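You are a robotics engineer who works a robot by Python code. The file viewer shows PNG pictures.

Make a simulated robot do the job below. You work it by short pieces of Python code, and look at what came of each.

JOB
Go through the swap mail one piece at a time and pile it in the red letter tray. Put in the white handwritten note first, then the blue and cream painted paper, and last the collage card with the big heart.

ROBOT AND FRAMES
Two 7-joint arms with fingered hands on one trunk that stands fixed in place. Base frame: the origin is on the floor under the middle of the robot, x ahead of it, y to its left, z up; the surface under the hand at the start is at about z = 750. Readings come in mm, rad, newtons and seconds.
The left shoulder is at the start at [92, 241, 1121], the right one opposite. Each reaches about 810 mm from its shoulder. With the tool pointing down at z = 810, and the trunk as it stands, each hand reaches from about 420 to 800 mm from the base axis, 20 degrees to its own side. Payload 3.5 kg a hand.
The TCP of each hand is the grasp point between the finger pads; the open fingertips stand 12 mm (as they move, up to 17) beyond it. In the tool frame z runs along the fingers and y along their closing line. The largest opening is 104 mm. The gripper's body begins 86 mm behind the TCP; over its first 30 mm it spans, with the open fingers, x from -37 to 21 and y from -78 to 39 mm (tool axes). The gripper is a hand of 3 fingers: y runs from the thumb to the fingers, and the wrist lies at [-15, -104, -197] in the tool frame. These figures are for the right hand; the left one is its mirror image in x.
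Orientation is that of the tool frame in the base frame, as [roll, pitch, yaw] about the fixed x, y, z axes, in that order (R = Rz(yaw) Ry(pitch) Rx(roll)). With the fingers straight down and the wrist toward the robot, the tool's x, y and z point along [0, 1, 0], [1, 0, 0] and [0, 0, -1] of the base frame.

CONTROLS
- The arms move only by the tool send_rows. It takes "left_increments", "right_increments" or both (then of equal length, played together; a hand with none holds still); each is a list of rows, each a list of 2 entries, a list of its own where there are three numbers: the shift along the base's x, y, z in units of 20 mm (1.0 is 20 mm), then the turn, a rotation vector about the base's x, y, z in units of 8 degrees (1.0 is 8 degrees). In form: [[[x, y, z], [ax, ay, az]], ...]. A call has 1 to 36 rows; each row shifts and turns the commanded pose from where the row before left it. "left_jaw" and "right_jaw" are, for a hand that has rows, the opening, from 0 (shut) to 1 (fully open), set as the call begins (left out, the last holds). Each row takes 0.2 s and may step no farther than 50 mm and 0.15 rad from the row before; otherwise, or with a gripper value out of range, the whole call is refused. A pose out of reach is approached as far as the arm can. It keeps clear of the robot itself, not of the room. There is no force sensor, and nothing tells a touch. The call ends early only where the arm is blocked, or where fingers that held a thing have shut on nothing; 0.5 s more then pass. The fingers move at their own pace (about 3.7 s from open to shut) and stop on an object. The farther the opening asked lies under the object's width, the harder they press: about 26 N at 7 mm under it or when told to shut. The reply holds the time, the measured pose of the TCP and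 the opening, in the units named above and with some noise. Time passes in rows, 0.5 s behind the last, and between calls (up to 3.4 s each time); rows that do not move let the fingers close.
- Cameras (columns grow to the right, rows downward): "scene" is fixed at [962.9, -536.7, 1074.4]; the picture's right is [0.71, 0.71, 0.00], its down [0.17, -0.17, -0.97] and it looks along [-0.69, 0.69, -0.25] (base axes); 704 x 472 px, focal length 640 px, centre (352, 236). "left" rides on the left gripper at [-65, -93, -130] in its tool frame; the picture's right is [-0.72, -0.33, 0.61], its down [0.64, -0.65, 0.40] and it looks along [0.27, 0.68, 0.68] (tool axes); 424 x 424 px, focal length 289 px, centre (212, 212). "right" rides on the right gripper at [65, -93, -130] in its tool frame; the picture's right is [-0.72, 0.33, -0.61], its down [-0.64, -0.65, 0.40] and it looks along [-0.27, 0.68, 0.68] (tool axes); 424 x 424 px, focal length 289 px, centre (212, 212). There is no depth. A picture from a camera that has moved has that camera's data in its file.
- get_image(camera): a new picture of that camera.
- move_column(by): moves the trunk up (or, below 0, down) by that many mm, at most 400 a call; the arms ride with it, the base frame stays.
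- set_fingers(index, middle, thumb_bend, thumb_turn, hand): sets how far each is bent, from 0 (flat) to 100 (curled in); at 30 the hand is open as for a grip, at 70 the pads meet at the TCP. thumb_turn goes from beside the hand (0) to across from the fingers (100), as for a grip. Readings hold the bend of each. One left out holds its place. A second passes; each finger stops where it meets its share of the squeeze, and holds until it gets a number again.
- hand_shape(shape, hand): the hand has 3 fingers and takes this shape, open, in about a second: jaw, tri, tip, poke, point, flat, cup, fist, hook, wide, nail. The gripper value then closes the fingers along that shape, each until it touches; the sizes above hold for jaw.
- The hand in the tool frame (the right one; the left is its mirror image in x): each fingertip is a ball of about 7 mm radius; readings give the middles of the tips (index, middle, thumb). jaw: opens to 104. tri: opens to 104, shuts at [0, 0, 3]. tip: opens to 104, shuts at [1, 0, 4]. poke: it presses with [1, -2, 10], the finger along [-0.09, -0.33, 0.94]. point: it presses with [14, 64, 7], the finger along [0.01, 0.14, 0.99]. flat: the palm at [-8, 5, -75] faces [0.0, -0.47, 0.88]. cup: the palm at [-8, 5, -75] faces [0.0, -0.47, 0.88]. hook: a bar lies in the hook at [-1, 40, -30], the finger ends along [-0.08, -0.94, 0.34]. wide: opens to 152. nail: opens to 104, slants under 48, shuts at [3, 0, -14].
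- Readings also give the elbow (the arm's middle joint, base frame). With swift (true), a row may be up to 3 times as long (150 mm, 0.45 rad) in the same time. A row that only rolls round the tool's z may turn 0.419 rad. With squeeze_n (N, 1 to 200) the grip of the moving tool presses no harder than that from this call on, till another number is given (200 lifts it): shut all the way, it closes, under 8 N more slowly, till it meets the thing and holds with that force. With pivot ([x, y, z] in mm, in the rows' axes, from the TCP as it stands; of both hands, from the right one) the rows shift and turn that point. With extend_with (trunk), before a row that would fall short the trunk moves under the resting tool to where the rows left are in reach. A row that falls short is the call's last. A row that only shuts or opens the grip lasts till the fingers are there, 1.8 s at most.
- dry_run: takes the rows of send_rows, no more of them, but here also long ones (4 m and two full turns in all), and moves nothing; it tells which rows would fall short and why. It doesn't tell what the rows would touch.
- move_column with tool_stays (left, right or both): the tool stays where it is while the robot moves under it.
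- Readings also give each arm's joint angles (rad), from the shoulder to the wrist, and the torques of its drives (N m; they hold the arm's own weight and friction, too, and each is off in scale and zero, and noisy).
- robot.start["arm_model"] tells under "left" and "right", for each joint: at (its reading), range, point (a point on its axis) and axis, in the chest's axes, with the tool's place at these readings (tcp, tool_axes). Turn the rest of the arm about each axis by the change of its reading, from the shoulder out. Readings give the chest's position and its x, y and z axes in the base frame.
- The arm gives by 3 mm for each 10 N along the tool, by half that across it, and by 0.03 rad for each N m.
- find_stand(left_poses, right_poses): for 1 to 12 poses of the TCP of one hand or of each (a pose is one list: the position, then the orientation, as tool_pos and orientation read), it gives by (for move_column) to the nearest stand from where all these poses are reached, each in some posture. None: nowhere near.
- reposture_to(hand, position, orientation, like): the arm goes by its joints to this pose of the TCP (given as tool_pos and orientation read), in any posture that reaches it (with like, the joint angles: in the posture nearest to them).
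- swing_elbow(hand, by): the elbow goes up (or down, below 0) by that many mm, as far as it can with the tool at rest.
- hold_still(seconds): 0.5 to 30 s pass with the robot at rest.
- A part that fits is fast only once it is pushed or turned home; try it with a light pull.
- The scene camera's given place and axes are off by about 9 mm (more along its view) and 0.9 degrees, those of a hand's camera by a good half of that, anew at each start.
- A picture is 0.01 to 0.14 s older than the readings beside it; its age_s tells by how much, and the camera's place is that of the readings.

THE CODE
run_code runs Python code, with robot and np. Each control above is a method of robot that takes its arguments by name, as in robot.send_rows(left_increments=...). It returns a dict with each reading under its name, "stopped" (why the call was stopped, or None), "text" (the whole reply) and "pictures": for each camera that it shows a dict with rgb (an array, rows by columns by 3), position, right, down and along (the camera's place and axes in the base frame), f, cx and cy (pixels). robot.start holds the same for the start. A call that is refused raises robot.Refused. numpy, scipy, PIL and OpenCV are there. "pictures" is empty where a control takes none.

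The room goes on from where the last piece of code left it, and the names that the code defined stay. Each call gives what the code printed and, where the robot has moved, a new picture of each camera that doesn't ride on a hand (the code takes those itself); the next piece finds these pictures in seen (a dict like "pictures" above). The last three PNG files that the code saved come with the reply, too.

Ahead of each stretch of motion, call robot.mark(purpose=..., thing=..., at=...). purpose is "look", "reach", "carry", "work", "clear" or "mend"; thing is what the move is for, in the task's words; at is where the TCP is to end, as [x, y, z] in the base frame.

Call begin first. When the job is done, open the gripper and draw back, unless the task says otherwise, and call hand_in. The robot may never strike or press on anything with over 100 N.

Request:
begin()

```text
The code runs in /workdir/runs/start0.
t: 0.0
left_tool_pos: [508.5, 252.1, 1083.3]
left_orientation: [-3.141, -0.001, 1.57]
left_opening: 103.7
left_shape: jaw
left_bend: [30.0, 30.0, 30.0, 97.0]
left_fingertips: [[-5.3, 58.3, 2.6], [10.8, 58.9, 4.3], [0.7, -59.0, 2.1]]
left_joint angles: [1.48, 0.782, -0.581, 2.051, 1.084, -2.011, 0.836]
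left_joint torques: [11.45, 1.34, 4.4, 0.34, -0.2, 0.31, 0.1]
left_elbow: [315.3, 444.9, 1078.6]
right_tool_pos: [537.0, -180.7, 1004.1]
right_orientation: [3.141, -0.001, 1.569]
right_opening: 103.5
right_shape: jaw
right_bend: [30.0, 30.0, 30.0, 97.0]
right_fingertips: [[6.4, 57.8, 3.5], [-11.3, 59.2, 4.0], [0.6, -58.9, 2.8]]
right_joint angles: [1.356, 0.618, -0.757, 2.039, 0.838, -1.902, 0.935]
right_joint torques: [12.52, 0.71, 4.51, 0.88, -0.61, 0.44, -0.13]
right_elbow: [335.6, -403.9, 1036.2]
trunk travel left (down, up): [-219.0, 535.0]
chest position: [72.8, 1.4, 1125.1]
chest axes: [[0.9795, -0.0002, -0.2012], [0.0002, 1.0, 0.0], [0.2012, 0.0, 0.9795]]
at 0 s; pictures: scene
```

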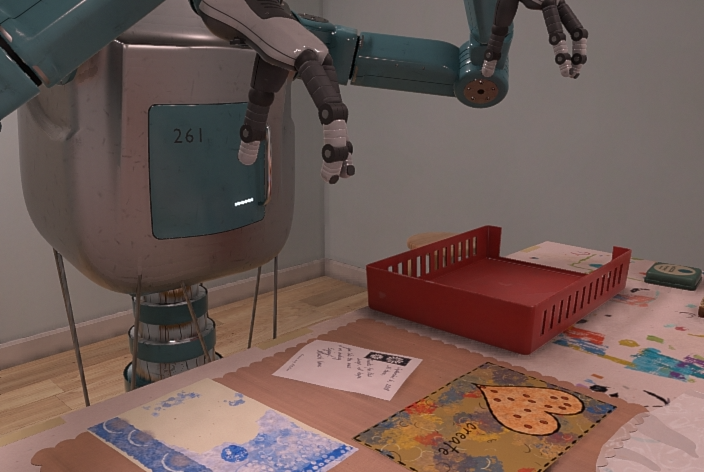

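```python
from PIL import Image
import json
print(robot.start.keys())
print(robot.start['arm_model'])
P={}
for c in ['scene','left','right']:
    r=robot.get_image(camera=c)
    p=r['pictures'][c]; P[c]=p
    print(c,{k:v for k,v in p.items() if k!='rgb'})
    im=Image.fromarray(p['rgb']); im=im.resize((im.width*2,im.height*2),Image.LANCZOS); im.save(c+'0.png')
```

```text
dict_keys(['stopped', 'text', 't', 'left_tool_pos', 'left_orientation', 'left_opening', 'left_shape', 'left_bend', 'left_fingertips', 'left_joint angles', 'left_joint torques', 'left_elbow', 'right_tool_pos', 'right_orientation', 'right_opening', 'right_shape', 'right_bend', 'right_fingertips', 'right_joint angles', 'right_joint torques', 'right_elbow', 'trunk travel left (down, up)', 'chest position', 'chest axes', 'pictures', 'arm_model'])
{'left': {'at': [1.48004, 0.78191, -0.58207, 2.05129, 1.08333, -2.0101, 0.83636], 'range': [[-1.15192, 2.96706], [-0.40143, 2.56563], [-2.56563, 2.56563], [0.03491, 2.51327], [-2.86234, 2.86234], [-2.00713, 2.00713], [-3.00197, 3.00197]], 'point': [[20.0, 173.5, 0.0], [20.0, 240.5, 0.0], [83.9, 304.3, -5.8], [246.4, 441.8, 3.5], [277.9, 394.8, 78.0], [293.5, 267.6, 217.4], [334.8, 267.6, 181.0]], 'axis': [[0.0, -1.0, 0.0], [0.0907, 0.0, 0.9959], [-0.7067, -0.7046, 0.0643], [0.5363, -0.5928, -0.6008], [-0.0826, 0.6716, -0.7363], [-0.4909, -0.6704, -0.5564], [-0.7498, -0.0001, 0.6616]], 'slides': [False, False, False, False, False, False, False], 'tcp': [435.4, 252.5, 45.1], 'tool_axes': [[-0.0003, 1.0, -0.0002], [0.9797, 0.0004, 0.2007], [0.2007, -0.0002, -0.9797]]}, 'right': {'at': [1.35595, 0.61872, -0.7573, 2.03872, 0.83723, -1.90258, 0.9348], 'range': [[-1.15192, 2.96706], [-0.40143, 2.56563], [-2.56563, 2.56563], [0.03491, 2.51327], [-2.86234, 2.86234], [-2.00713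, 2.00713], [-3.00197, 3.00197]], 'point': [[20.0, -173.5, 0.0], [20.0, -240.5, 0.0], [92.0, -293.0, -15.7], [275.7, -399.4, -34.4], [314.4, -339.2, 25.9], [338.4, -195.1, 146.3], [379.7, -195.1, 110.0]], 'axis': [[0.0, -1.0, 0.0], [-0.2132, 0.0, -0.977], [0.7959, -0.58, -0.1737], [-0.2653, -0.592, 0.761], [0.1267, 0.7611, 0.6362], [0.5323, -0.5933, 0.6038], [0.7501, -0.0001, -0.6614]], 'slides': [False, False, False, False, False, False, False], 'tcp': [480.4, -180.0, -25.9], 'tool_axes': [[-0.0005, 1.0, -0.0006], [0.9796, 0.0006, 0.201], [0.201, -0.0005, -0.9796]]}}
scene {'position': array([ 962.9, -536.7, 1074.4]), 'right': array([0.7071, 0.7071, 0.    ]), 'down': array([ 0.1746, -0.1746, -0.969 ]), 'along': array([-0.6852,  0.6852, -0.2469]), 'f': 639.8, 'cx': 352.0, 'cy': 236.0, 'age_s': 0.08}
left {'position': array([ 415.9,  187.2, 1211.8]), 'right': array([-0.3263, -0.7194, -0.6131]), 'down': array([-0.6537,  0.6403, -0.4034]), 'along': array([ 0.6828,  0.2693, -0.6792]), 'f': 288.9, 'cx': 212.0, 'cy': 212.0, 'age_s': 0.024}
right {'position': array([ 446.2, -113.9, 1132.4]), 'right': array([ 0.3264, -0.719 ,  0.6135]), 'down': array([-0.6524, -0.6411, -0.4042]), 'along': array([ 0.684 , -0.2683, -0.6784]), 'f': 288.9, 'cx': 212.0, 'cy': 212.0, 'age_s': 0.024}
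at 0 s; pictures: scene0.png, left0.png, right0.png
```

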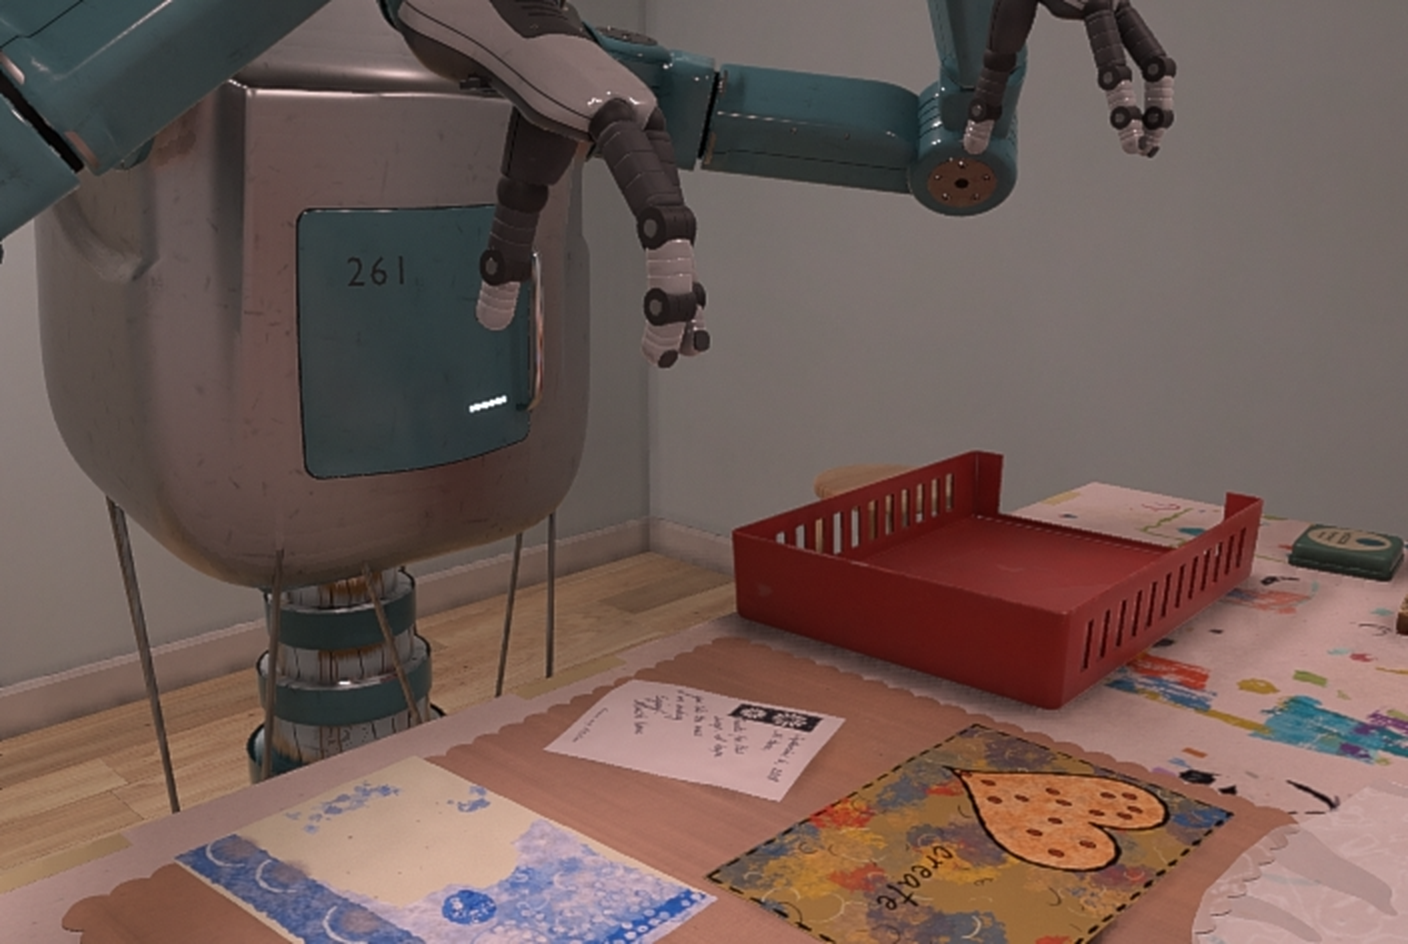

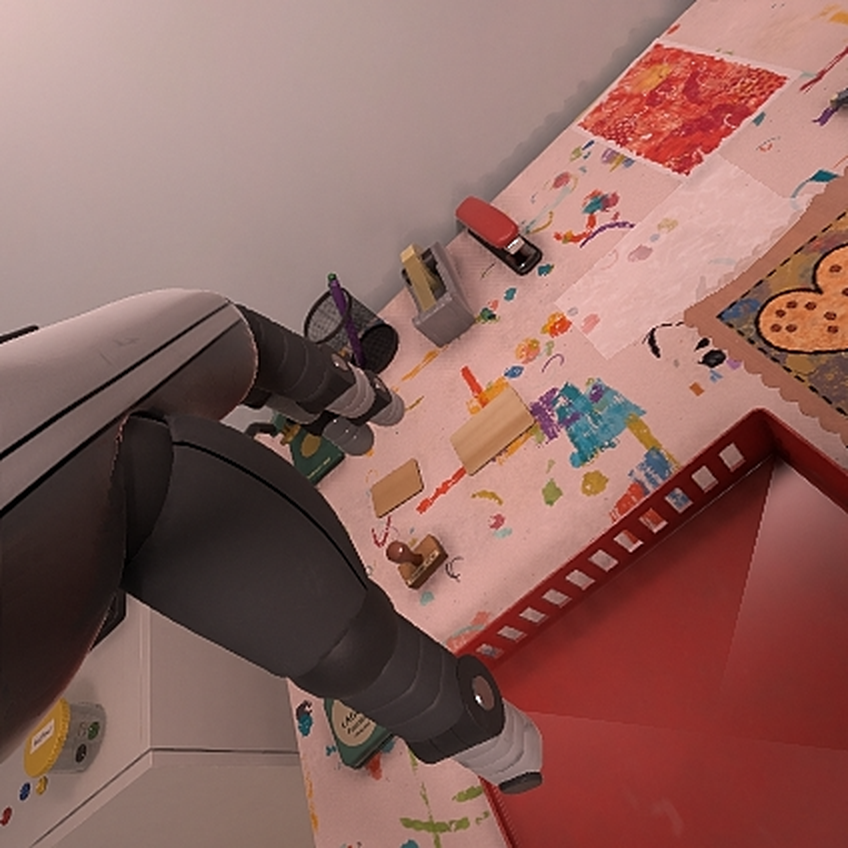

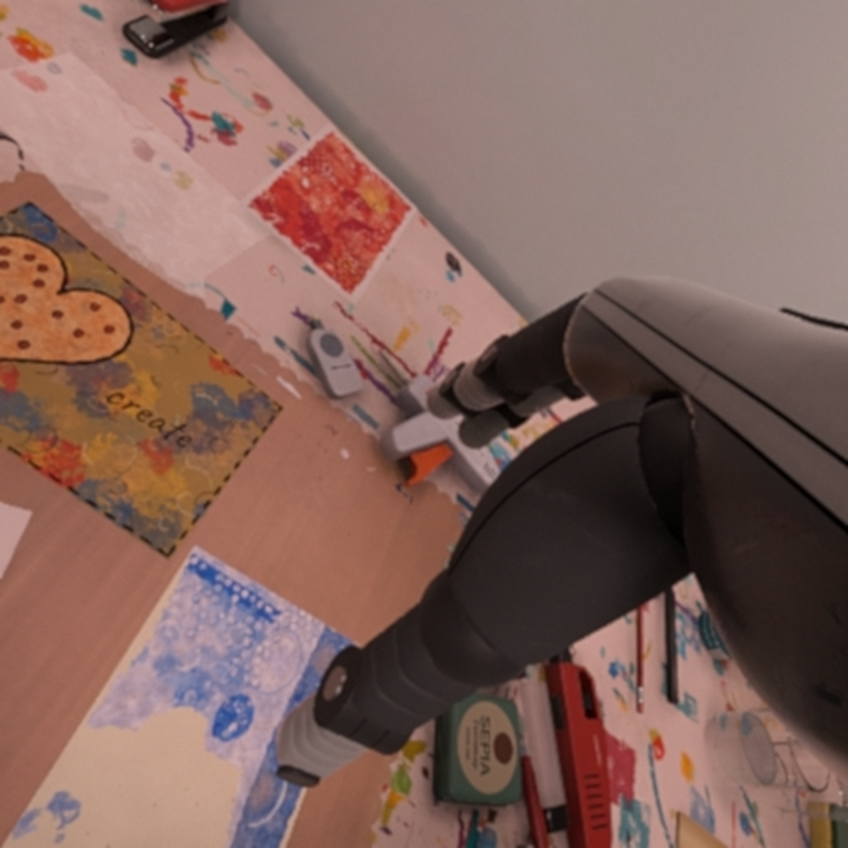

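```python
import cv2
from PIL import ImageDraw
def ray(p,u,v):
    d=np.array(p['along'])+np.array(p['right'])*(u-p['cx'])/p['f']+np.array(p['down'])*(v-p['cy'])/p['f']
    return np.array(p['position'],float),d/np.linalg.norm(d)
def onz(p,u,v,z=750):
    o,d=ray(p,u,v); return o+d*(z-o[2])/d[2]
def proj(p,X):
    X=np.asarray(X,float)-np.array(p['position'])
    a=X@np.array(p['along'])
    return np.stack([p['cx']+p['f']*(X@np.array(p['right']))/a,p['cy']+p['f']*(X@np.array(p['down']))/a],-1)
def tri(*obs):
    A=np.zeros((3,3));b=np.zeros(3);rs=[]
    for p,u,v in obs:
        o,d=ray(p,u,v);M=np.eye(3)-np.outer(d,d);A+=M;b+=M@o;rs.append((o,M))
    X=np.linalg.solve(A,b)
    return X.round(1),[round(float(np.linalg.norm(M@(X-o))),1) for o,M in rs]
def ortho(p,name,z=750,xr=(250,1050),yr=(-550,550),s=1.2,g=50):
    xs=np.arange(xr[1],xr[0],-1/s);ys=np.arange(yr[1],yr[0],-1/s)
    X,Y=np.meshgrid(xs,ys,indexing='ij')
    W=np.stack([X,Y,np.full_like(X,z)],-1)
    uv=proj(p,W).astype(np.float32)
    a=(W-np.array(p['position']))@np.array(p['along'])
    uv[a<=0]=-10
    o=cv2.remap(p['rgb'],uv[...,0]-.5,uv[...,1]-.5,cv2.INTER_CUBIC)
    im=Image.fromarray(o);d=ImageDraw.Draw(im,'RGBA')
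    for x in range(int(np.ceil(xr[0]/g)*g),xr[1],g):
        d.line([(0,(xr[1]-x)*s),(im.width,(xr[1]-x)*s)],fill=(0,255,0,60));d.text((2,(xr[1]-x)*s),str(x),fill=(0,255,0,255))
    for y in range(int(np.ceil(yr[0]/g)*g),yr[1],g):
        d.line([((yr[1]-y)*s,0),((yr[1]-y)*s,im.height)],fill=(0,255,0,60));d.text(((yr[1]-y)*s,2),str(y),fill=(0,255,0,255))
    im.save(name)
for c in P: ortho(P[c],c+'_o.png')
```

```text
at 0 s; pictures: scene_o.png, left_o.png, right_o.png
```

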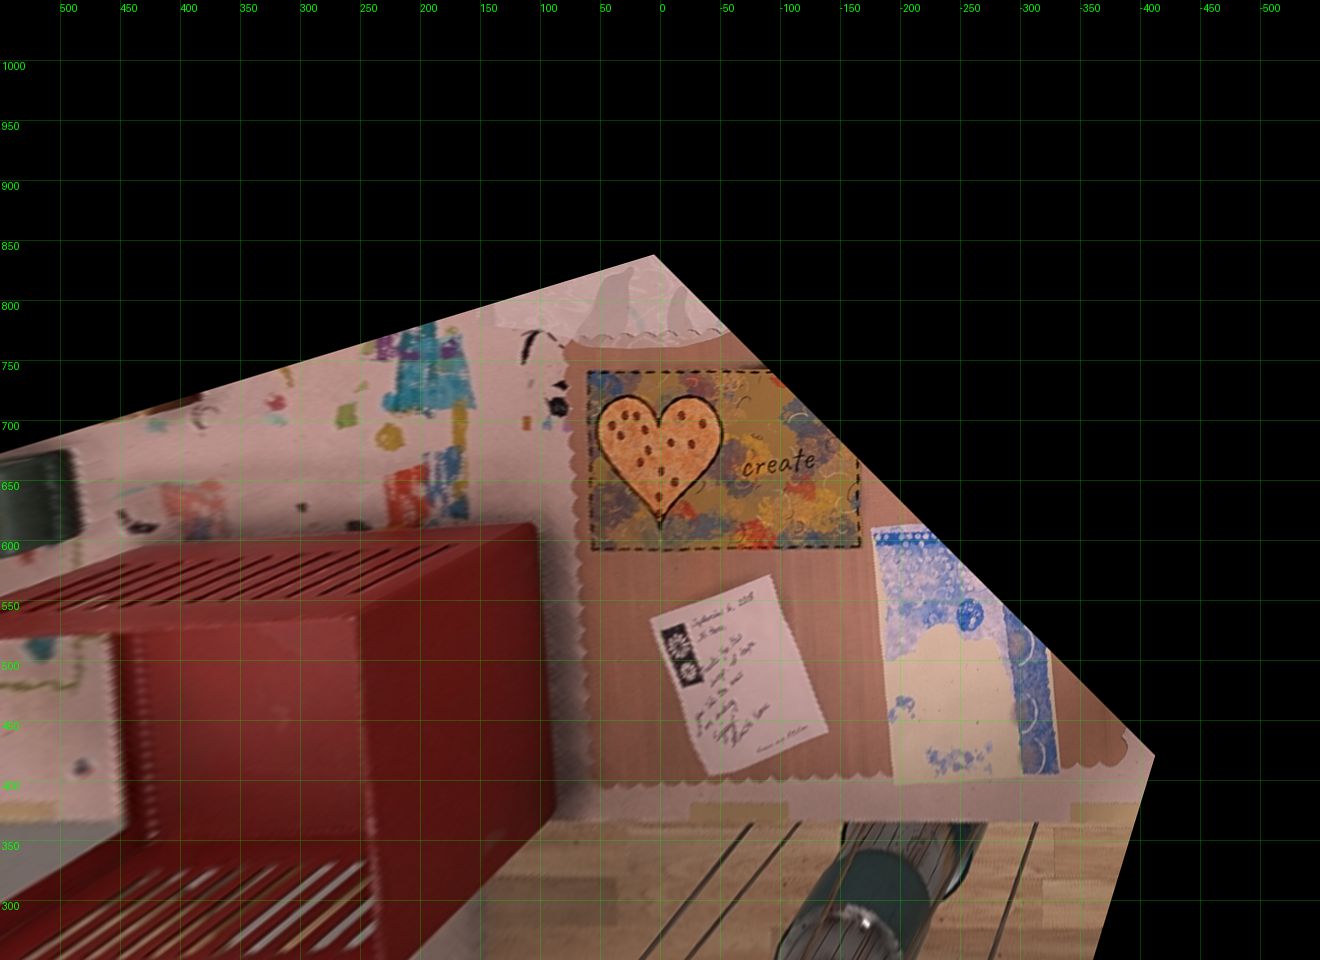

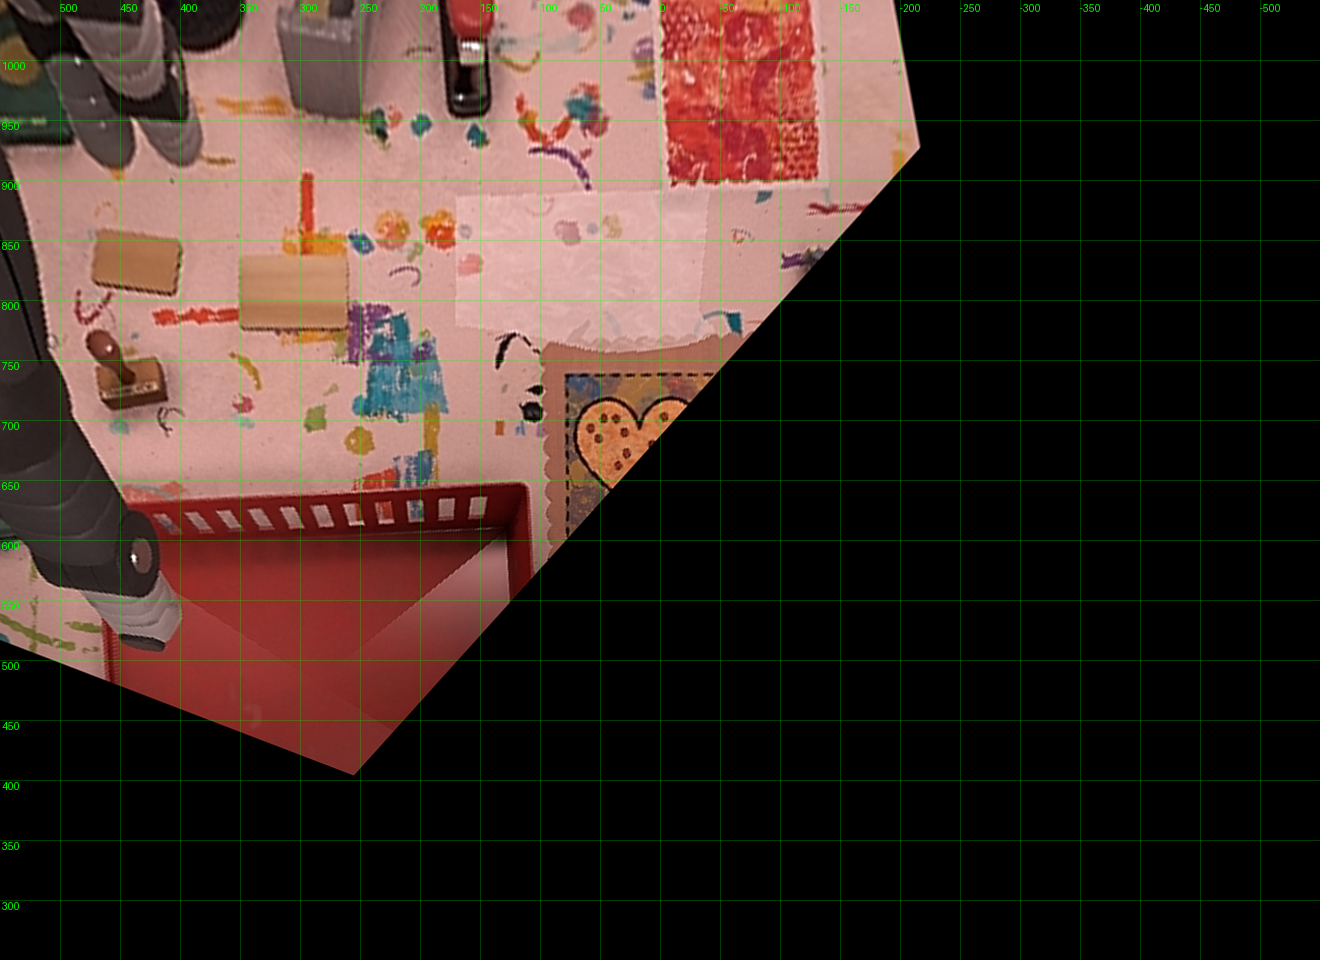

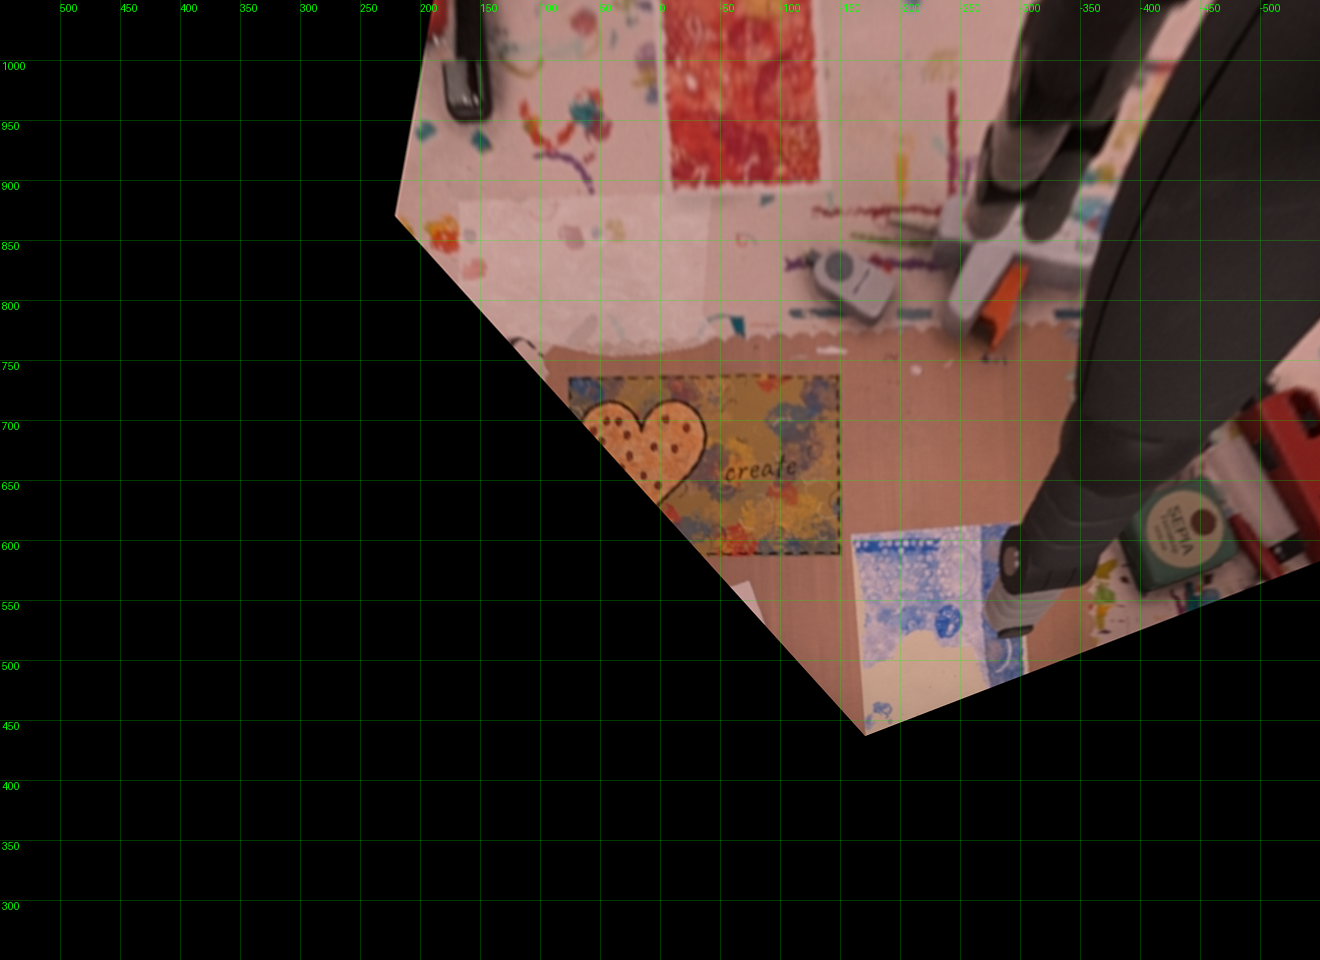

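```python
def avg(cam,n=8):
    ps=[robot.get_image(camera=cam)['pictures'][cam] for i in range(n)]
    p=dict(ps[0]); p['rgb']=np.mean([q['rgb'].astype(float) for q in ps],0).round().astype(np.uint8)
    for k in ['position','right','down','along']: p[k]=np.mean([q[k] for q in ps],0)
    return p
def crop(p,box,name,s=5,gain=1.0):
    a=np.clip(p['rgb'].astype(float)*gain,0,255).astype(np.uint8)
    im=Image.fromarray(a).crop(box); im=im.resize((int(im.width*s),int(im.height*s)),Image.BICUBIC); im.save(name)
S0=avg('scene'); R0=avg('right'); L0=avg('left')
crop(S0,(240,310,450,420),'a.png',6,1.3)
crop(S0,(60,350,380,472),'b.png',4,1.3)
crop(S0,(340,340,660,472),'c.png',4,1.3)
print(robot.get_image(camera='scene')['text'])
```

```text
taken
at 0 s; pictures: a.png, b.png, c.png
```

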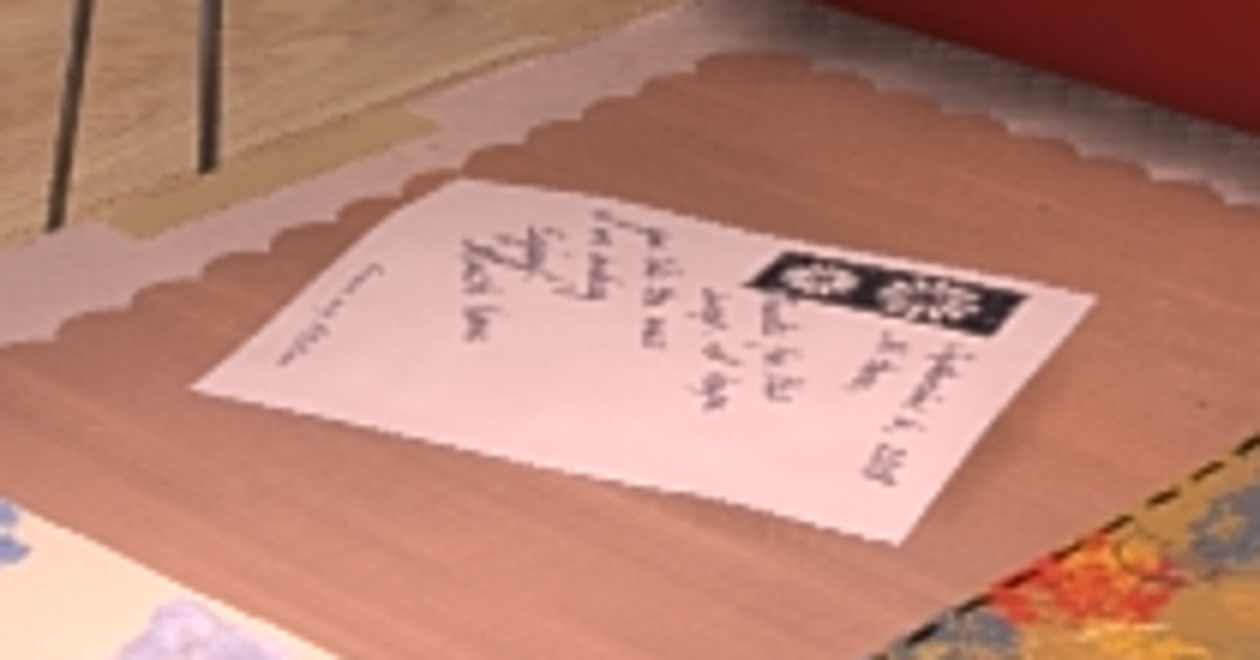

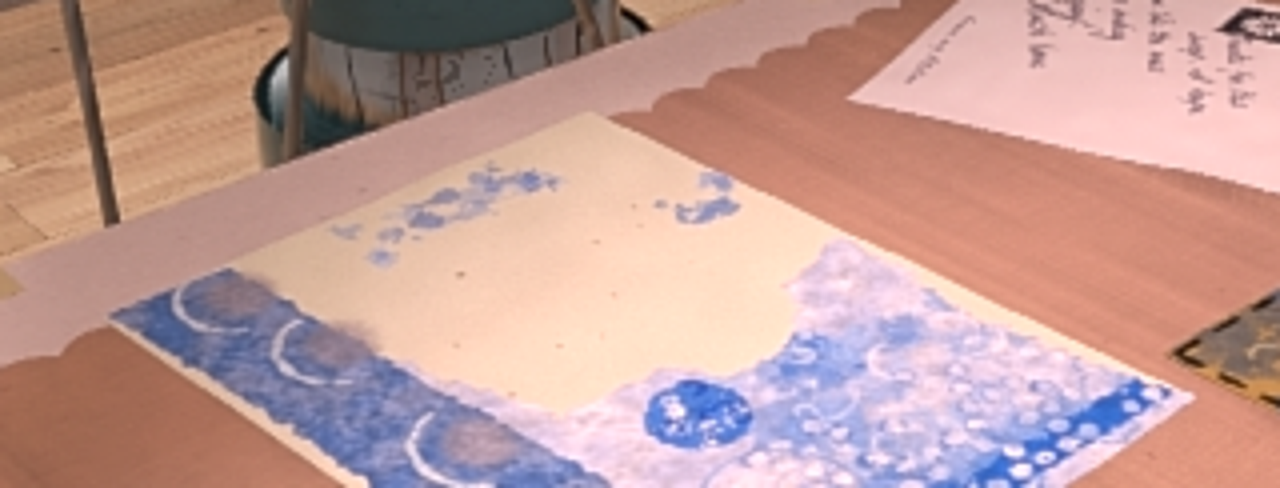

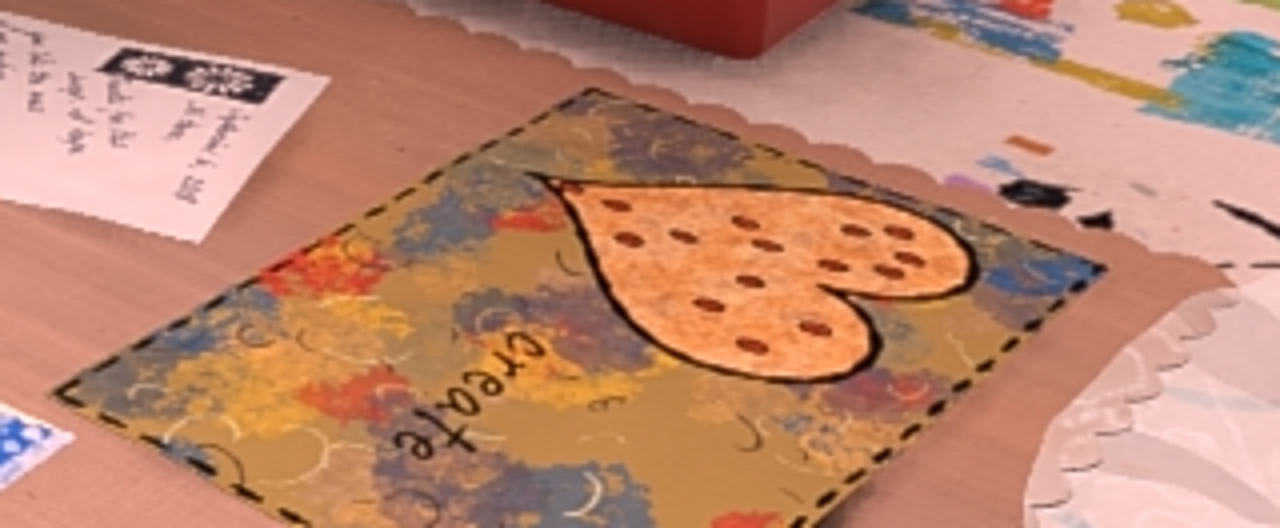

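```python
from scipy.spatial.transform import Rotation as Rot, Slerp
from scipy.optimize import least_squares
def rpy2R(o): return Rot.from_euler('xyz',o).as_matrix()
def R2rpy(R): return Rot.from_matrix(R).as_euler('xyz')
Rdown=np.array([[0,1,0],[1,0,0],[0,0,-1]],float)
def Rz(a): return Rot.from_euler('z',a,degrees=True).as_matrix()
def Ry(a): return Rot.from_euler('y',a,degrees=True).as_matrix()
def Rx(a): return Rot.from_euler('x',a,degrees=True).as_matrix()
def HR(yaw,dip,roll=0):
    # dip: degrees of tool z below horizontal (90 = straight down); fingers on top
    return Rz(yaw)@Ry(-(90-dip))@Rdown@Rz(roll)
print(HR(0,0).round(2))
st=robot.start
cmd={h:[np.array(st[h+'_tool_pos'],float),rpy2R(st[h+'_orientation'])] for h in ['left','right']}
def rows_from(poses,start):
    p,R=start;rows=[]
    for q,Q in poses:
        q=np.array(q,float)
        rows.append([((q-p)/20).tolist(),(np.degrees(Rot.from_matrix(Q@R.T).as_rotvec())/8).tolist()])
        p,R=q,Q
    return rows
def dry(poses,h='right'):
    r=robot.dry_run(**{h+'_increments':rows_from(poses,cmd[h])}); return r
# chest front estimate
for (a,b) in [((154,239),(265,219))]:
    o,d1=ray(S0,*a);o,d2=ray(S0,*b)
    for x in range(60,260,20):
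        print(x,(o+d1*(x-o[0])/d1[0]).round(),(o+d2*(x-o[0])/d2[0]).round())
r=dry([([480,-50,830],HR(20,90)),([485,-50,765],HR(20,90)),([395,-80,765],HR(20,90)),([300,-110,780],HR(30,45)),([340,-90,760],HR(30,25)),([360,-80,930],HR(30,25)),([490,220,900],HR(90,40)),([490,220,790],HR(90,55))])
print(r['text']); print(r.keys())
```

```text
[[ 0.  0.  1.]
 [ 1.  0.  0.]
 [ 0.  1. -0.]]
60 [ 60. -71. 823.] [ 60. 145. 820.]
80 [ 80. -82. 829.] [ 80. 130. 826.]
100 [100. -92. 834.] [100. 115. 832.]
120 [ 120. -102.  840.] [120. 100. 837.]
140 [ 140. -113.  845.] [140.  85. 843.]
160 [ 160. -123.  851.] [160.  70. 848.]
180 [ 180. -133.  856.] [180.  55. 854.]
200 [ 200. -143.  862.] [200.  40. 860.]
220 [ 220. -154.  868.] [220.  24. 865.]
240 [ 240. -164.  873.] [240.   9. 871.]
right hand would fall short: row 6 (row 6: joint 4 at its end (1 is at the shoulder); short by 16.0 mm and 0.0 rad; another posture of the arm reaches the last pose; with extend_with the robot looks for a place from which the rows are in reach)
right fingertips at the last pose, as now bent (base frame): [[485.0, 270.0, 820.0], [502.0, 271.0, 820.0], [491.0, 173.0, 754.0]]
dict_keys(['stopped', 'text', 'right hand would fall short', 'right fingertips at the last pose, as now bent (base frame)', 'pictures'])
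at 0 s; pictures: scene
```

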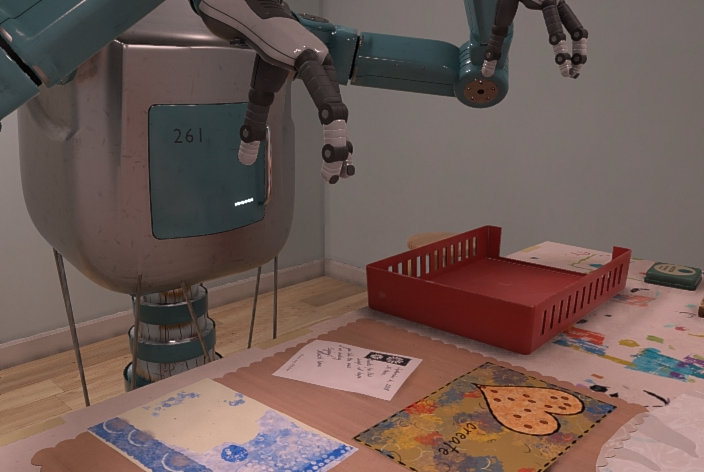

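```python
def ortho_arr(p,z,xr,yr,s=1.5):
    xs=xr[1]-np.arange(int((xr[1]-xr[0])*s))/s;ys=yr[1]-np.arange(int((yr[1]-yr[0])*s))/s
    X,Y=np.meshgrid(xs,ys,indexing='ij');W=np.stack([X,Y,np.full_like(X,z)],-1)
    uv=proj(p,W).astype(np.float32);a=(W-np.array(p['position']))@np.array(p['along']);uv[a<=0]=-10
    H,Wd=p['rgb'].shape[:2]
    m=(uv[...,0]>2)&(uv[...,0]<Wd-2)&(uv[...,1]>2)&(uv[...,1]<H-2)
    if 'mask' in p: m&=cv2.remap(p['mask'].astype(np.uint8),uv[...,0]-.5,uv[...,1]-.5,cv2.INTER_NEAREST)>0
    return cv2.remap(p['rgb'],uv[...,0]-.5,uv[...,1]-.5,cv2.INTER_CUBIC),m
def match(p,q,xr,yr,z=750,s=1.5,hw=22,sr=36,step=24,th=0.8):
    A,ma=ortho_arr(p,z,xr,yr,s);B,mb=ortho_arr(q,z,xr,yr,s)
    A=cv2.GaussianBlur(A,(0,0),1.5).astype(np.float32);B=cv2.GaussianBlur(B,(0,0),1.5).astype(np.float32)
    out=[]
    for i in range(hw+sr,A.shape[0]-hw-sr,step):
        for j in range(hw+sr,A.shape[1]-hw-sr,step):
            if not ma[i-hw:i+hw+1,j-hw:j+hw+1].all(): continue
            T=A[i-hw:i+hw+1,j-hw:j+hw+1]
            gy,gx=np.gradient(T,axis=(0,1));M=np.array([[np.mean(gx*gx),np.mean(gx*gy)],[np.mean(gx*gy),np.mean(gy*gy)]])
            if np.linalg.eigvalsh(M)[0]<3: continue
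            C=cv2.matchTemplate(B[i-hw-sr:i+hw+sr+1,j-hw-sr:j+hw+sr+1],T,cv2.TM_CCOEFF_NORMED)
            k,l=np.unravel_index(C.argmax(),C.shape)
            if C[k,l]<th or k in(0,2*sr) or l in (0,2*sr): continue
            ii,jj=i+k-sr,j+l-sr
            if not mb[ii-hw:ii+hw+1,jj-hw:jj+hw+1].all(): continue
            dk=.5*(C[k-1,l]-C[k+1,l])/(C[k-1,l]-2*C[k,l]+C[k+1,l]);dl=.5*(C[k,l-1]-C[k,l+1])/(C[k,l-1]-2*C[k,l]+C[k,l+1])
            X1=[xr[1]-i/s,yr[1]-j/s,z];X2=[xr[1]-(ii+dk)/s,yr[1]-(jj+dl)/s,z]
            out.append((proj(p,X1),proj(q,X2),X1,X2))
    return out
mSR=match(S0,R0,(420,800),(-290,130)); mSL=match(S0,L0,(620,830),(-70,420)); mLR=match(L0,R0,(600,1080),(-180,170))
for m in (mSR,mSL,mLR):
    d=np.array([np.array(a[3])-a[2] for a in m]);print(len(m),np.median(d,0).round(1),d.std(0).round(1))
def adj(p,x):
    q=dict(p);B=np.stack([p['right'],p['down'],p['along']],1)
    B2=B@Rot.from_rotvec(np.radians(x[3:6])).as_matrix()
    q['position']=np.array(p['position'])+B@x[:3];q['right'],q['down'],q['along']=B2.T
    return q
def res(x):
    s,r,l=adj(S0,x[0:6]),adj(R0,x[6:12]),adj(L0,x[12:18]);z=x[18];e=[]
    for (a,b,m) in((s,r,mSR),(s,l,mSL),(l,r,mLR)):
        for u,v,_,_ in m: e+=list((onz(a,*u,z)-onz(b,*v,z))[:2]/0.7)
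    e+=list(x[0:3]/6)+list(x[3:6]/.6)+list(x[6:9]/3)+list(x[9:12]/.35)+list(x[12:15]/3)+list(x[15:18]/.35)+[(z-750)/10]
    return np.array(e)
x0=np.zeros(19);x0[18]=750
sol=least_squares(res,x0,loss='soft_l1');print(sol.x.round(2),np.sqrt(np.diag(np.linalg.inv(sol.jac.T@sol.jac))).round(2),np.median(abs(sol.fun)))
cal=sol.x
Sa=adj(S0,cal[:6]);zt=cal[18]
def cp(box,s,u,v): return (box[0]+u/s,box[1]+v/s)
for n,(u,v) in dict(A=(897,547),B=(1098,296),C=(458,179),D=(190,388)).items(): print(n,onz(Sa,*cp((240,310),6,u,v),zt).round(1))
for n,(u,v) in dict(nl=(590,111),nr=(108,318),fl=(1196,397),e1=(130,222),e2=(600,45)).items(): print('blue',n,onz(Sa,*cp((60,350),4,u,v),zt).round(1))
for n,(u,v) in dict(nl=(590,86),nr=(48,394),fl=(1110,267)).items(): print('card',n,onz(Sa,*cp((340,340),4,u,v),zt).round(1))
crop(S0,(350,210,650,370),'a.png',4,1.5)
im=Image.fromarray(S0['rgb']).resize((704*2,472*2),Image.BICUBIC);d=ImageDraw.Draw(im)
for h in ['left','right']:
    for t in st[h+'_fingertips']:
        X=cmd[h][0]+cmd[h][1]@np.array(t);u,v=proj(Sa,X)*2;rr=7*640/((X-Sa['position'])@Sa['along'])*2
        d.ellipse([u-rr,v-rr,u+rr,v+rr],outline=(0,255,0))
im.crop((400,0,1300,450)).resize((1350,675)).save('b.png')
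```

```text
94 [-4.8 14.9  0. ] [0.8 1.6 0. ]
56 [-2.9 20.5  0. ] [0.7 2.4 0. ]
192 [-3.7 -2.2  0. ] [1.8 0.6 0. ]
[-1.8200e+01 -7.2870e+01  2.4573e+02  1.0000e+00  2.9000e-01 -1.3000e-01
 -3.9800e+00 -2.9400e+00 -8.5000e-01 -1.7000e-01 -9.9000e-01 -4.0000e-01
  8.8170e+01 -5.9690e+01  2.4200e+00 -5.6000e-01  8.7000e-01 -0.0000e+00
  8.8479e+02] [ 6.53 15.03 39.09  0.11  0.33  0.13  5.88  4.75  2.86  0.24  0.34  0.24
 17.07 12.95  3.11  0.32  0.24  0.25 24.81] 0.34522719139934976
A [519.8 -81.6 884.8]
B [494.3 -15.1 884.8]
C [410.3 -46.4 884.8]
D [ 435.2 -111.4  884.8]
blue nl [ 407.4 -146.2  884.8]
blue nr [ 416.3 -235.   884.8]
blue fl [ 545.  -136.   884.8]
blue e1 [ 389.9 -220.1  884.8]
blue e2 [ 385.2 -129.7  884.8]
card nl [530.5  15.9 884.8]
card nr [ 534.3 -130.8  884.8]
card fl [627.5  16.1 884.8]
at 0 s; pictures: a.png, b.png
```

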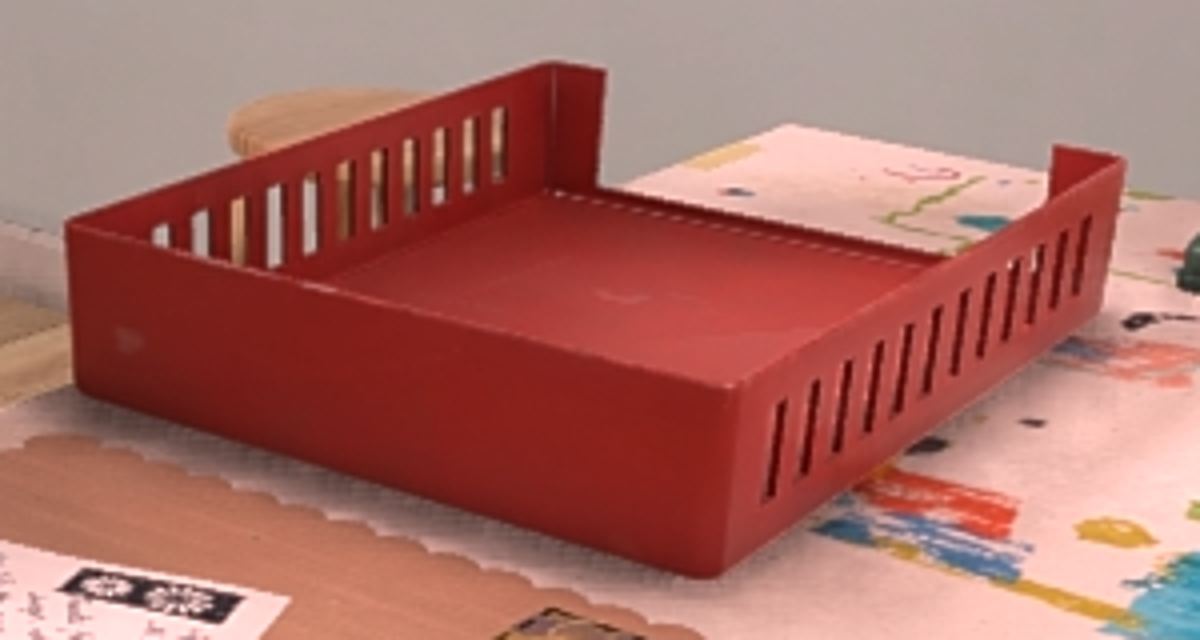

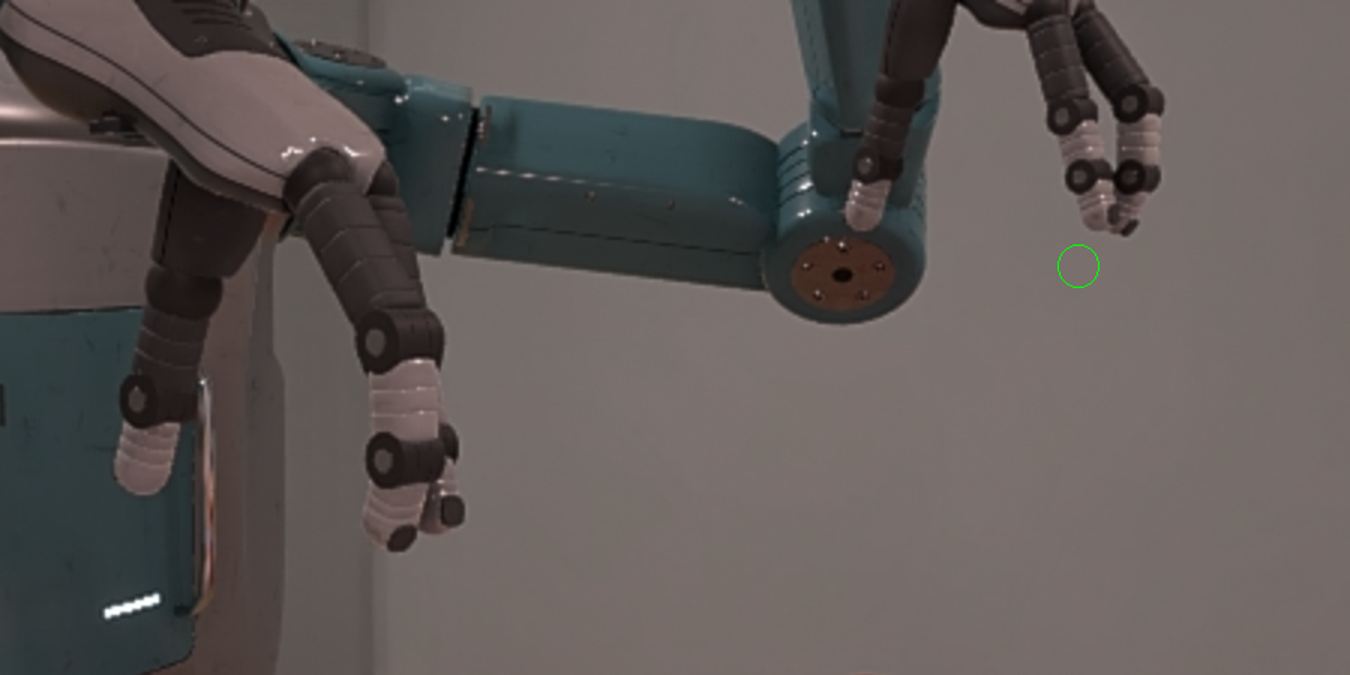

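```python
def rob(e,c=1.5): 
    e=np.array(e);return e/np.sqrt(1+np.abs(e)/c)
def res(x):
    s,r,l=adj(S0,x[0:6]),adj(R0,x[6:12]),adj(L0,x[12:18]);z=x[18];e=[]
    for (a,b,m) in((s,r,mSR),(s,l,mSL),(l,r,mLR)):
        for u,v,_,_ in m: e+=list((proj(b,onz(a,*u,z))-v)/0.6)
    e=list(rob(e))
    e+=list(x[0:3]/6)+list(x[3:6]/.6)+list(x[6:9]/3)+list(x[9:12]/.35)+list(x[12:15]/3)+list(x[15:18]/.35)+[(z-750)/10]
    return np.array(e)
sol=least_squares(res,x0);np.set_printoptions(suppress=True,linewidth=160);print(sol.x.round(2),np.sqrt(np.diag(np.linalg.inv(sol.jac.T@sol.jac))).round(2),np.median(abs(sol.fun)))
cal=sol.x
Sa=adj(S0,cal[:6]);Ra=adj(R0,cal[6:12]);La=adj(L0,cal[12:18]);zt=cal[18]
for n,(u,v) in dict(A=(897,547),B=(1098,296),C=(458,179),D=(190,388)).items(): print(n,onz(Sa,*cp((240,310),6,u,v),zt).round(1))
for n,(u,v) in dict(nl=(590,111),nr=(108,318),fl=(1196,397),e1=(130,222),e2=(600,45)).items(): print('blue',n,onz(Sa,*cp((60,350),4,u,v),zt).round(1))
for n,(u,v) in dict(nl=(590,86),nr=(48,394),fl=(1110,267)).items(): print('card',n,onz(Sa,*cp((340,340),4,u,v),zt).round(1))
T,_=tri((Sa,*cp((350,210),4,733,389)),(La,762/2,408/2));print('tray corner',T,_)
for n,(u,v) in dict(nr=(66,220),fr=(733,389),nl=(552,60),fl=(1127,157)).items(): print('tray top',n,onz(Sa,*cp((350,210),4,u,v),T[2]).round(1))
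for n,(u,v) in dict(nr=(77,390),fr=(715,579),nl=(552,192),fl=(1102,310)).items(): print('tray bot',n,onz(Sa,*cp((350,210),4,u,v),zt).round(1))
print('floor mark',tri((Sa,*cp((350,210),4,622,298)),(La,672/2,820/2)))
im=Image.fromarray(S0['rgb']).resize((704*2,472*2),Image.BICUBIC);d=ImageDraw.Draw(im)
for h in ['left','right']:
    for t in st[h+'_fingertips']:
        X=cmd[h][0]+cmd[h][1]@np.array(t);u,v=proj(Sa,X)*2;rr=7*640/((X-Sa['position'])@Sa['along'])*2
        d.ellipse([u-rr,v-rr,u+rr,v+rr],outline=(0,255,0))
im.crop((400,0,1300,450)).resize((1350,675)).save('b.png')
```

```text
[  0.22   8.52   6.81   0.91   0.49   0.01   4.86  -0.16  -2.42  -0.21  -0.34  -0.33  -0.46   1.5    2.27  -0.07   0.54  -0.21 746.38] [3.27 2.77 4.99 0.09 0.23 0.08 2.12 2.17 2.15 0.15 0.2  0.16 2.52 2.35 2.22 0.18 0.17 0.18 3.41] 0.27578841427895023
A [565.9 -76.7 746.4]
B [526.1  28.7 746.4]
C [392.3 -20.3 746.4]
D [ 431.  -123.5  746.4]
blue nl [ 386.5 -178.5  746.4]
blue nr [ 399.5 -319.5  746.4]
blue fl [ 605.3 -163.1  746.4]
blue e1 [ 357.7 -295.7  746.4]
blue e2 [ 351.4 -152.1  746.4]
card nl [583.9  77.5 746.4]
card nr [ 588.4 -154.8  746.4]
card fl [737.9  77.1 746.4]
tray corner [613.5 120.4 810.2] [1.1, 1.1]
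tray top nr [352.6 114.7 810.2]
tray top fr [614.  121.8 810.2]
tray top nl [327.7 469.7 810.2]
tray top fl [588.2 477.3 810.2]
tray bot nr [357.5 116.  746.4]
tray bot fr [608.7 129.1 746.4]
tray bot nl [329.2 473.3 746.4]
tray bot fl [585.4 475.8 746.4]
floor mark (array([449.9, 335. , 752.7]), [0.6, 0.6])
at 0 s; pictures: b.png
```

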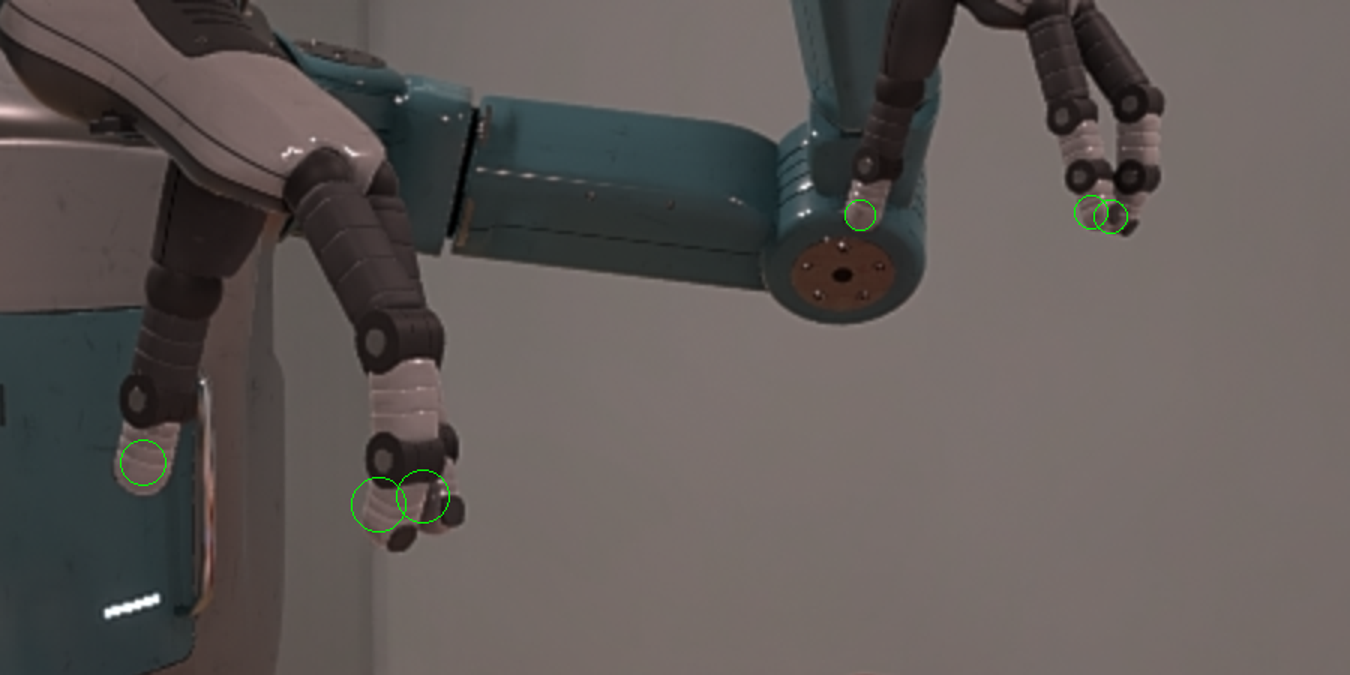

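```python
from scipy.interpolate import CubicSpline, PchipInterpolator
def par(R):
    # yaw,dip,roll (roll = turn about base-fixed heading axis)
    e=Rot.from_matrix(R@Rdown.T).as_euler('ZXY',degrees=True)
    return np.array([e[0],90+e[2],e[1]])
def HR(yaw,dip,roll=0): return Rz(yaw)@Rx(roll)@Ry(dip-90)@Rdown
def cur(h='right'): return np.r_[cmd[h][0],par(cmd[h][1])]
def path(wps,v=30,w=6.5,h='right',start=None,ramp=2.5):
    W=np.array([cur(h) if start is None else start]+[list(a)+[0]*(6-len(a)) for a in wps],float)
    def dist(a,b): return max(np.linalg.norm(a[:3]-b[:3])/v,np.degrees(Rot.from_matrix(HR(*a[3:])@HR(*b[3:]).T).magnitude())/w,1e-6)
    s=np.r_[0,np.cumsum([dist(a,b) for a,b in zip(W[:-1],W[1:])])]
    f=PchipInterpolator(s,W);ss=np.linspace(0,s[-1],300);Q=f(ss)
    L=np.r_[0,np.cumsum([dist(a,b) for a,b in zip(Q[:-1],Q[1:])])]
    n=1
    while True:
        k=np.arange(n)+.5;vel=np.minimum(1,np.minimum(k+.3,n-k+.3)/ramp)
        if vel.sum()>=L[-1]: break
        n+=1
    c=np.cumsum(vel)/vel.sum()*L[-1]
    return [(q[:3],HR(*q[3:])) for q in f(np.interp(c,L,ss))]
last=st
def tips(r=None,h='right'):
    r=r or last
    return np.array(r[h+'_tool_pos'])+np.array(r[h+'_fingertips'])@rpy2R(r[h+'_orientation']).T
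def show(r,h='right'):
    print('t',r['t'],'stopped',r['stopped'],'| cmd',cur(h).round(1),'| meas',r[h+'_tool_pos'],par(rpy2R(r[h+'_orientation'])).round(1),'open',r[h+'_opening'],'bend',r[h+'_bend'])
    print('  tips tool',r[h+'_fingertips'],'base',tips(r,h).round(1).tolist());print('  q',r[h+'_joint angles'],'tau',r[h+'_joint torques'],'elbow',r[h+'_elbow'],'chest',r['chest position'])
def play(poses,h='right',jaw=None,**kw):
    global last
    a={h+'_increments':rows_from(poses,cmd[h])}
    if jaw is not None: a[h+'_jaw']=jaw
    r=robot.send_rows(**a,**kw);last=r
    cmd[h]=[np.array(poses[-1][0],float),poses[-1][1]]
    show(r,h)
    if r['stopped']:
        print(r['text']);cmd[h]=[np.array(r[h+'_tool_pos'],float),rpy2R(r[h+'_orientation'])]
    return r
def go(wps,v=30,w=6.5,h='right',jaw=None,**kw):
    ps=path(wps,v,w,h);print(len(ps),'rows');return play(ps,h,jaw,**kw)
def dryw(wps,h='right'):
    print(dry([(a[:3],HR(*a[3:])) for a in wps],h)['text'])
dryw([(385,-85,790,25,72),(385,-85,722,25,72),(295,-85,722,25,72),(333,-62,760,25,25),(400,-30,860,35,30),(440,60,920,60,35),(470,220,900,90,45),(470,240,790,90,55)])
dryw([(385,-265,790,8,72),(370,-265,722,8,72),(290,-265,722,8,72),(333,-250,760,8,25),(420,-220,860,20,30),(440,0,940,60,35),(470,220,920,92,45),(470,200,790,92,55)])
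dryw([(570,-100,790,35,93),(570,-100,745,35,93),(300,-100,722,35,72),(333,-60,760,35,25),(400,-20,860,35,30),(420,100,920,35,30),(420,270,900,38,35),(420,270,800,38,50)])
robot.mark(purpose='reach',thing='white handwritten note',at=[385,-88,722])
last=robot.hand_shape(shape='wide',hand='right');show(last)
R1=avg('right');S1=avg('scene');crop(R1,(0,0,424,424),'a.png',2,1.3);crop(S1,(170,0,430,220),'b.png',4,1.5)
```

```text
every row is in reach
right fingertips at the last pose, as now bent (base frame): [[465.0, 290.0, 820.0], [482.0, 291.0, 820.0], [471.0, 193.0, 754.0]]
right hand would fall short: row 1, 2, 3, 4, 5, 6 (row 1: joint 4 at its end (1 is at the shoulder); short by 122.0 mm and 0.157 rad; another posture of the arm reaches the last pose; with extend_with the robot looks for a place from which the rows are in reach)
right fingertips at the last pose, as now bent (base frame): [[463.0, 250.0, 820.0], [480.0, 252.0, 820.0], [473.0, 153.0, 754.0]]
every row is in reach
right fingertips at the last pose, as now bent (base frame): [[454.0, 304.0, 834.0], [465.0, 292.0, 834.0], [386.0, 243.0, 760.0]]
t 0.9 stopped None | cmd [ 537.  -180.7 1004.1   -0.1   90.     0.1] | meas [537.1, -180.5, 1004.2] [-0.1 90.   0.1] open 148.4 bend [14.0, 17.0, 0.0, 100.0]
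  tips tool [[5.8, 82.2, -12.9], [-11.1, 82.2, -11.5], [-1.2, -83.4, -14.6]] base [[619.3, -174.9, 1017.2], [619.3, -191.8, 1015.7], [453.7, -181.6, 1018.7]]
  q [1.356, 0.618, -0.757, 2.039, 0.838, -1.902, 0.935] tau [12.31, 0.72, 4.62, 0.84, -0.61, 0.45, -0.1] elbow [337.6, -397.0, 1034.8] chest [72.8, 1.4, 1125.1]
at 1 s; pictures: scene, a.png, b.png
```

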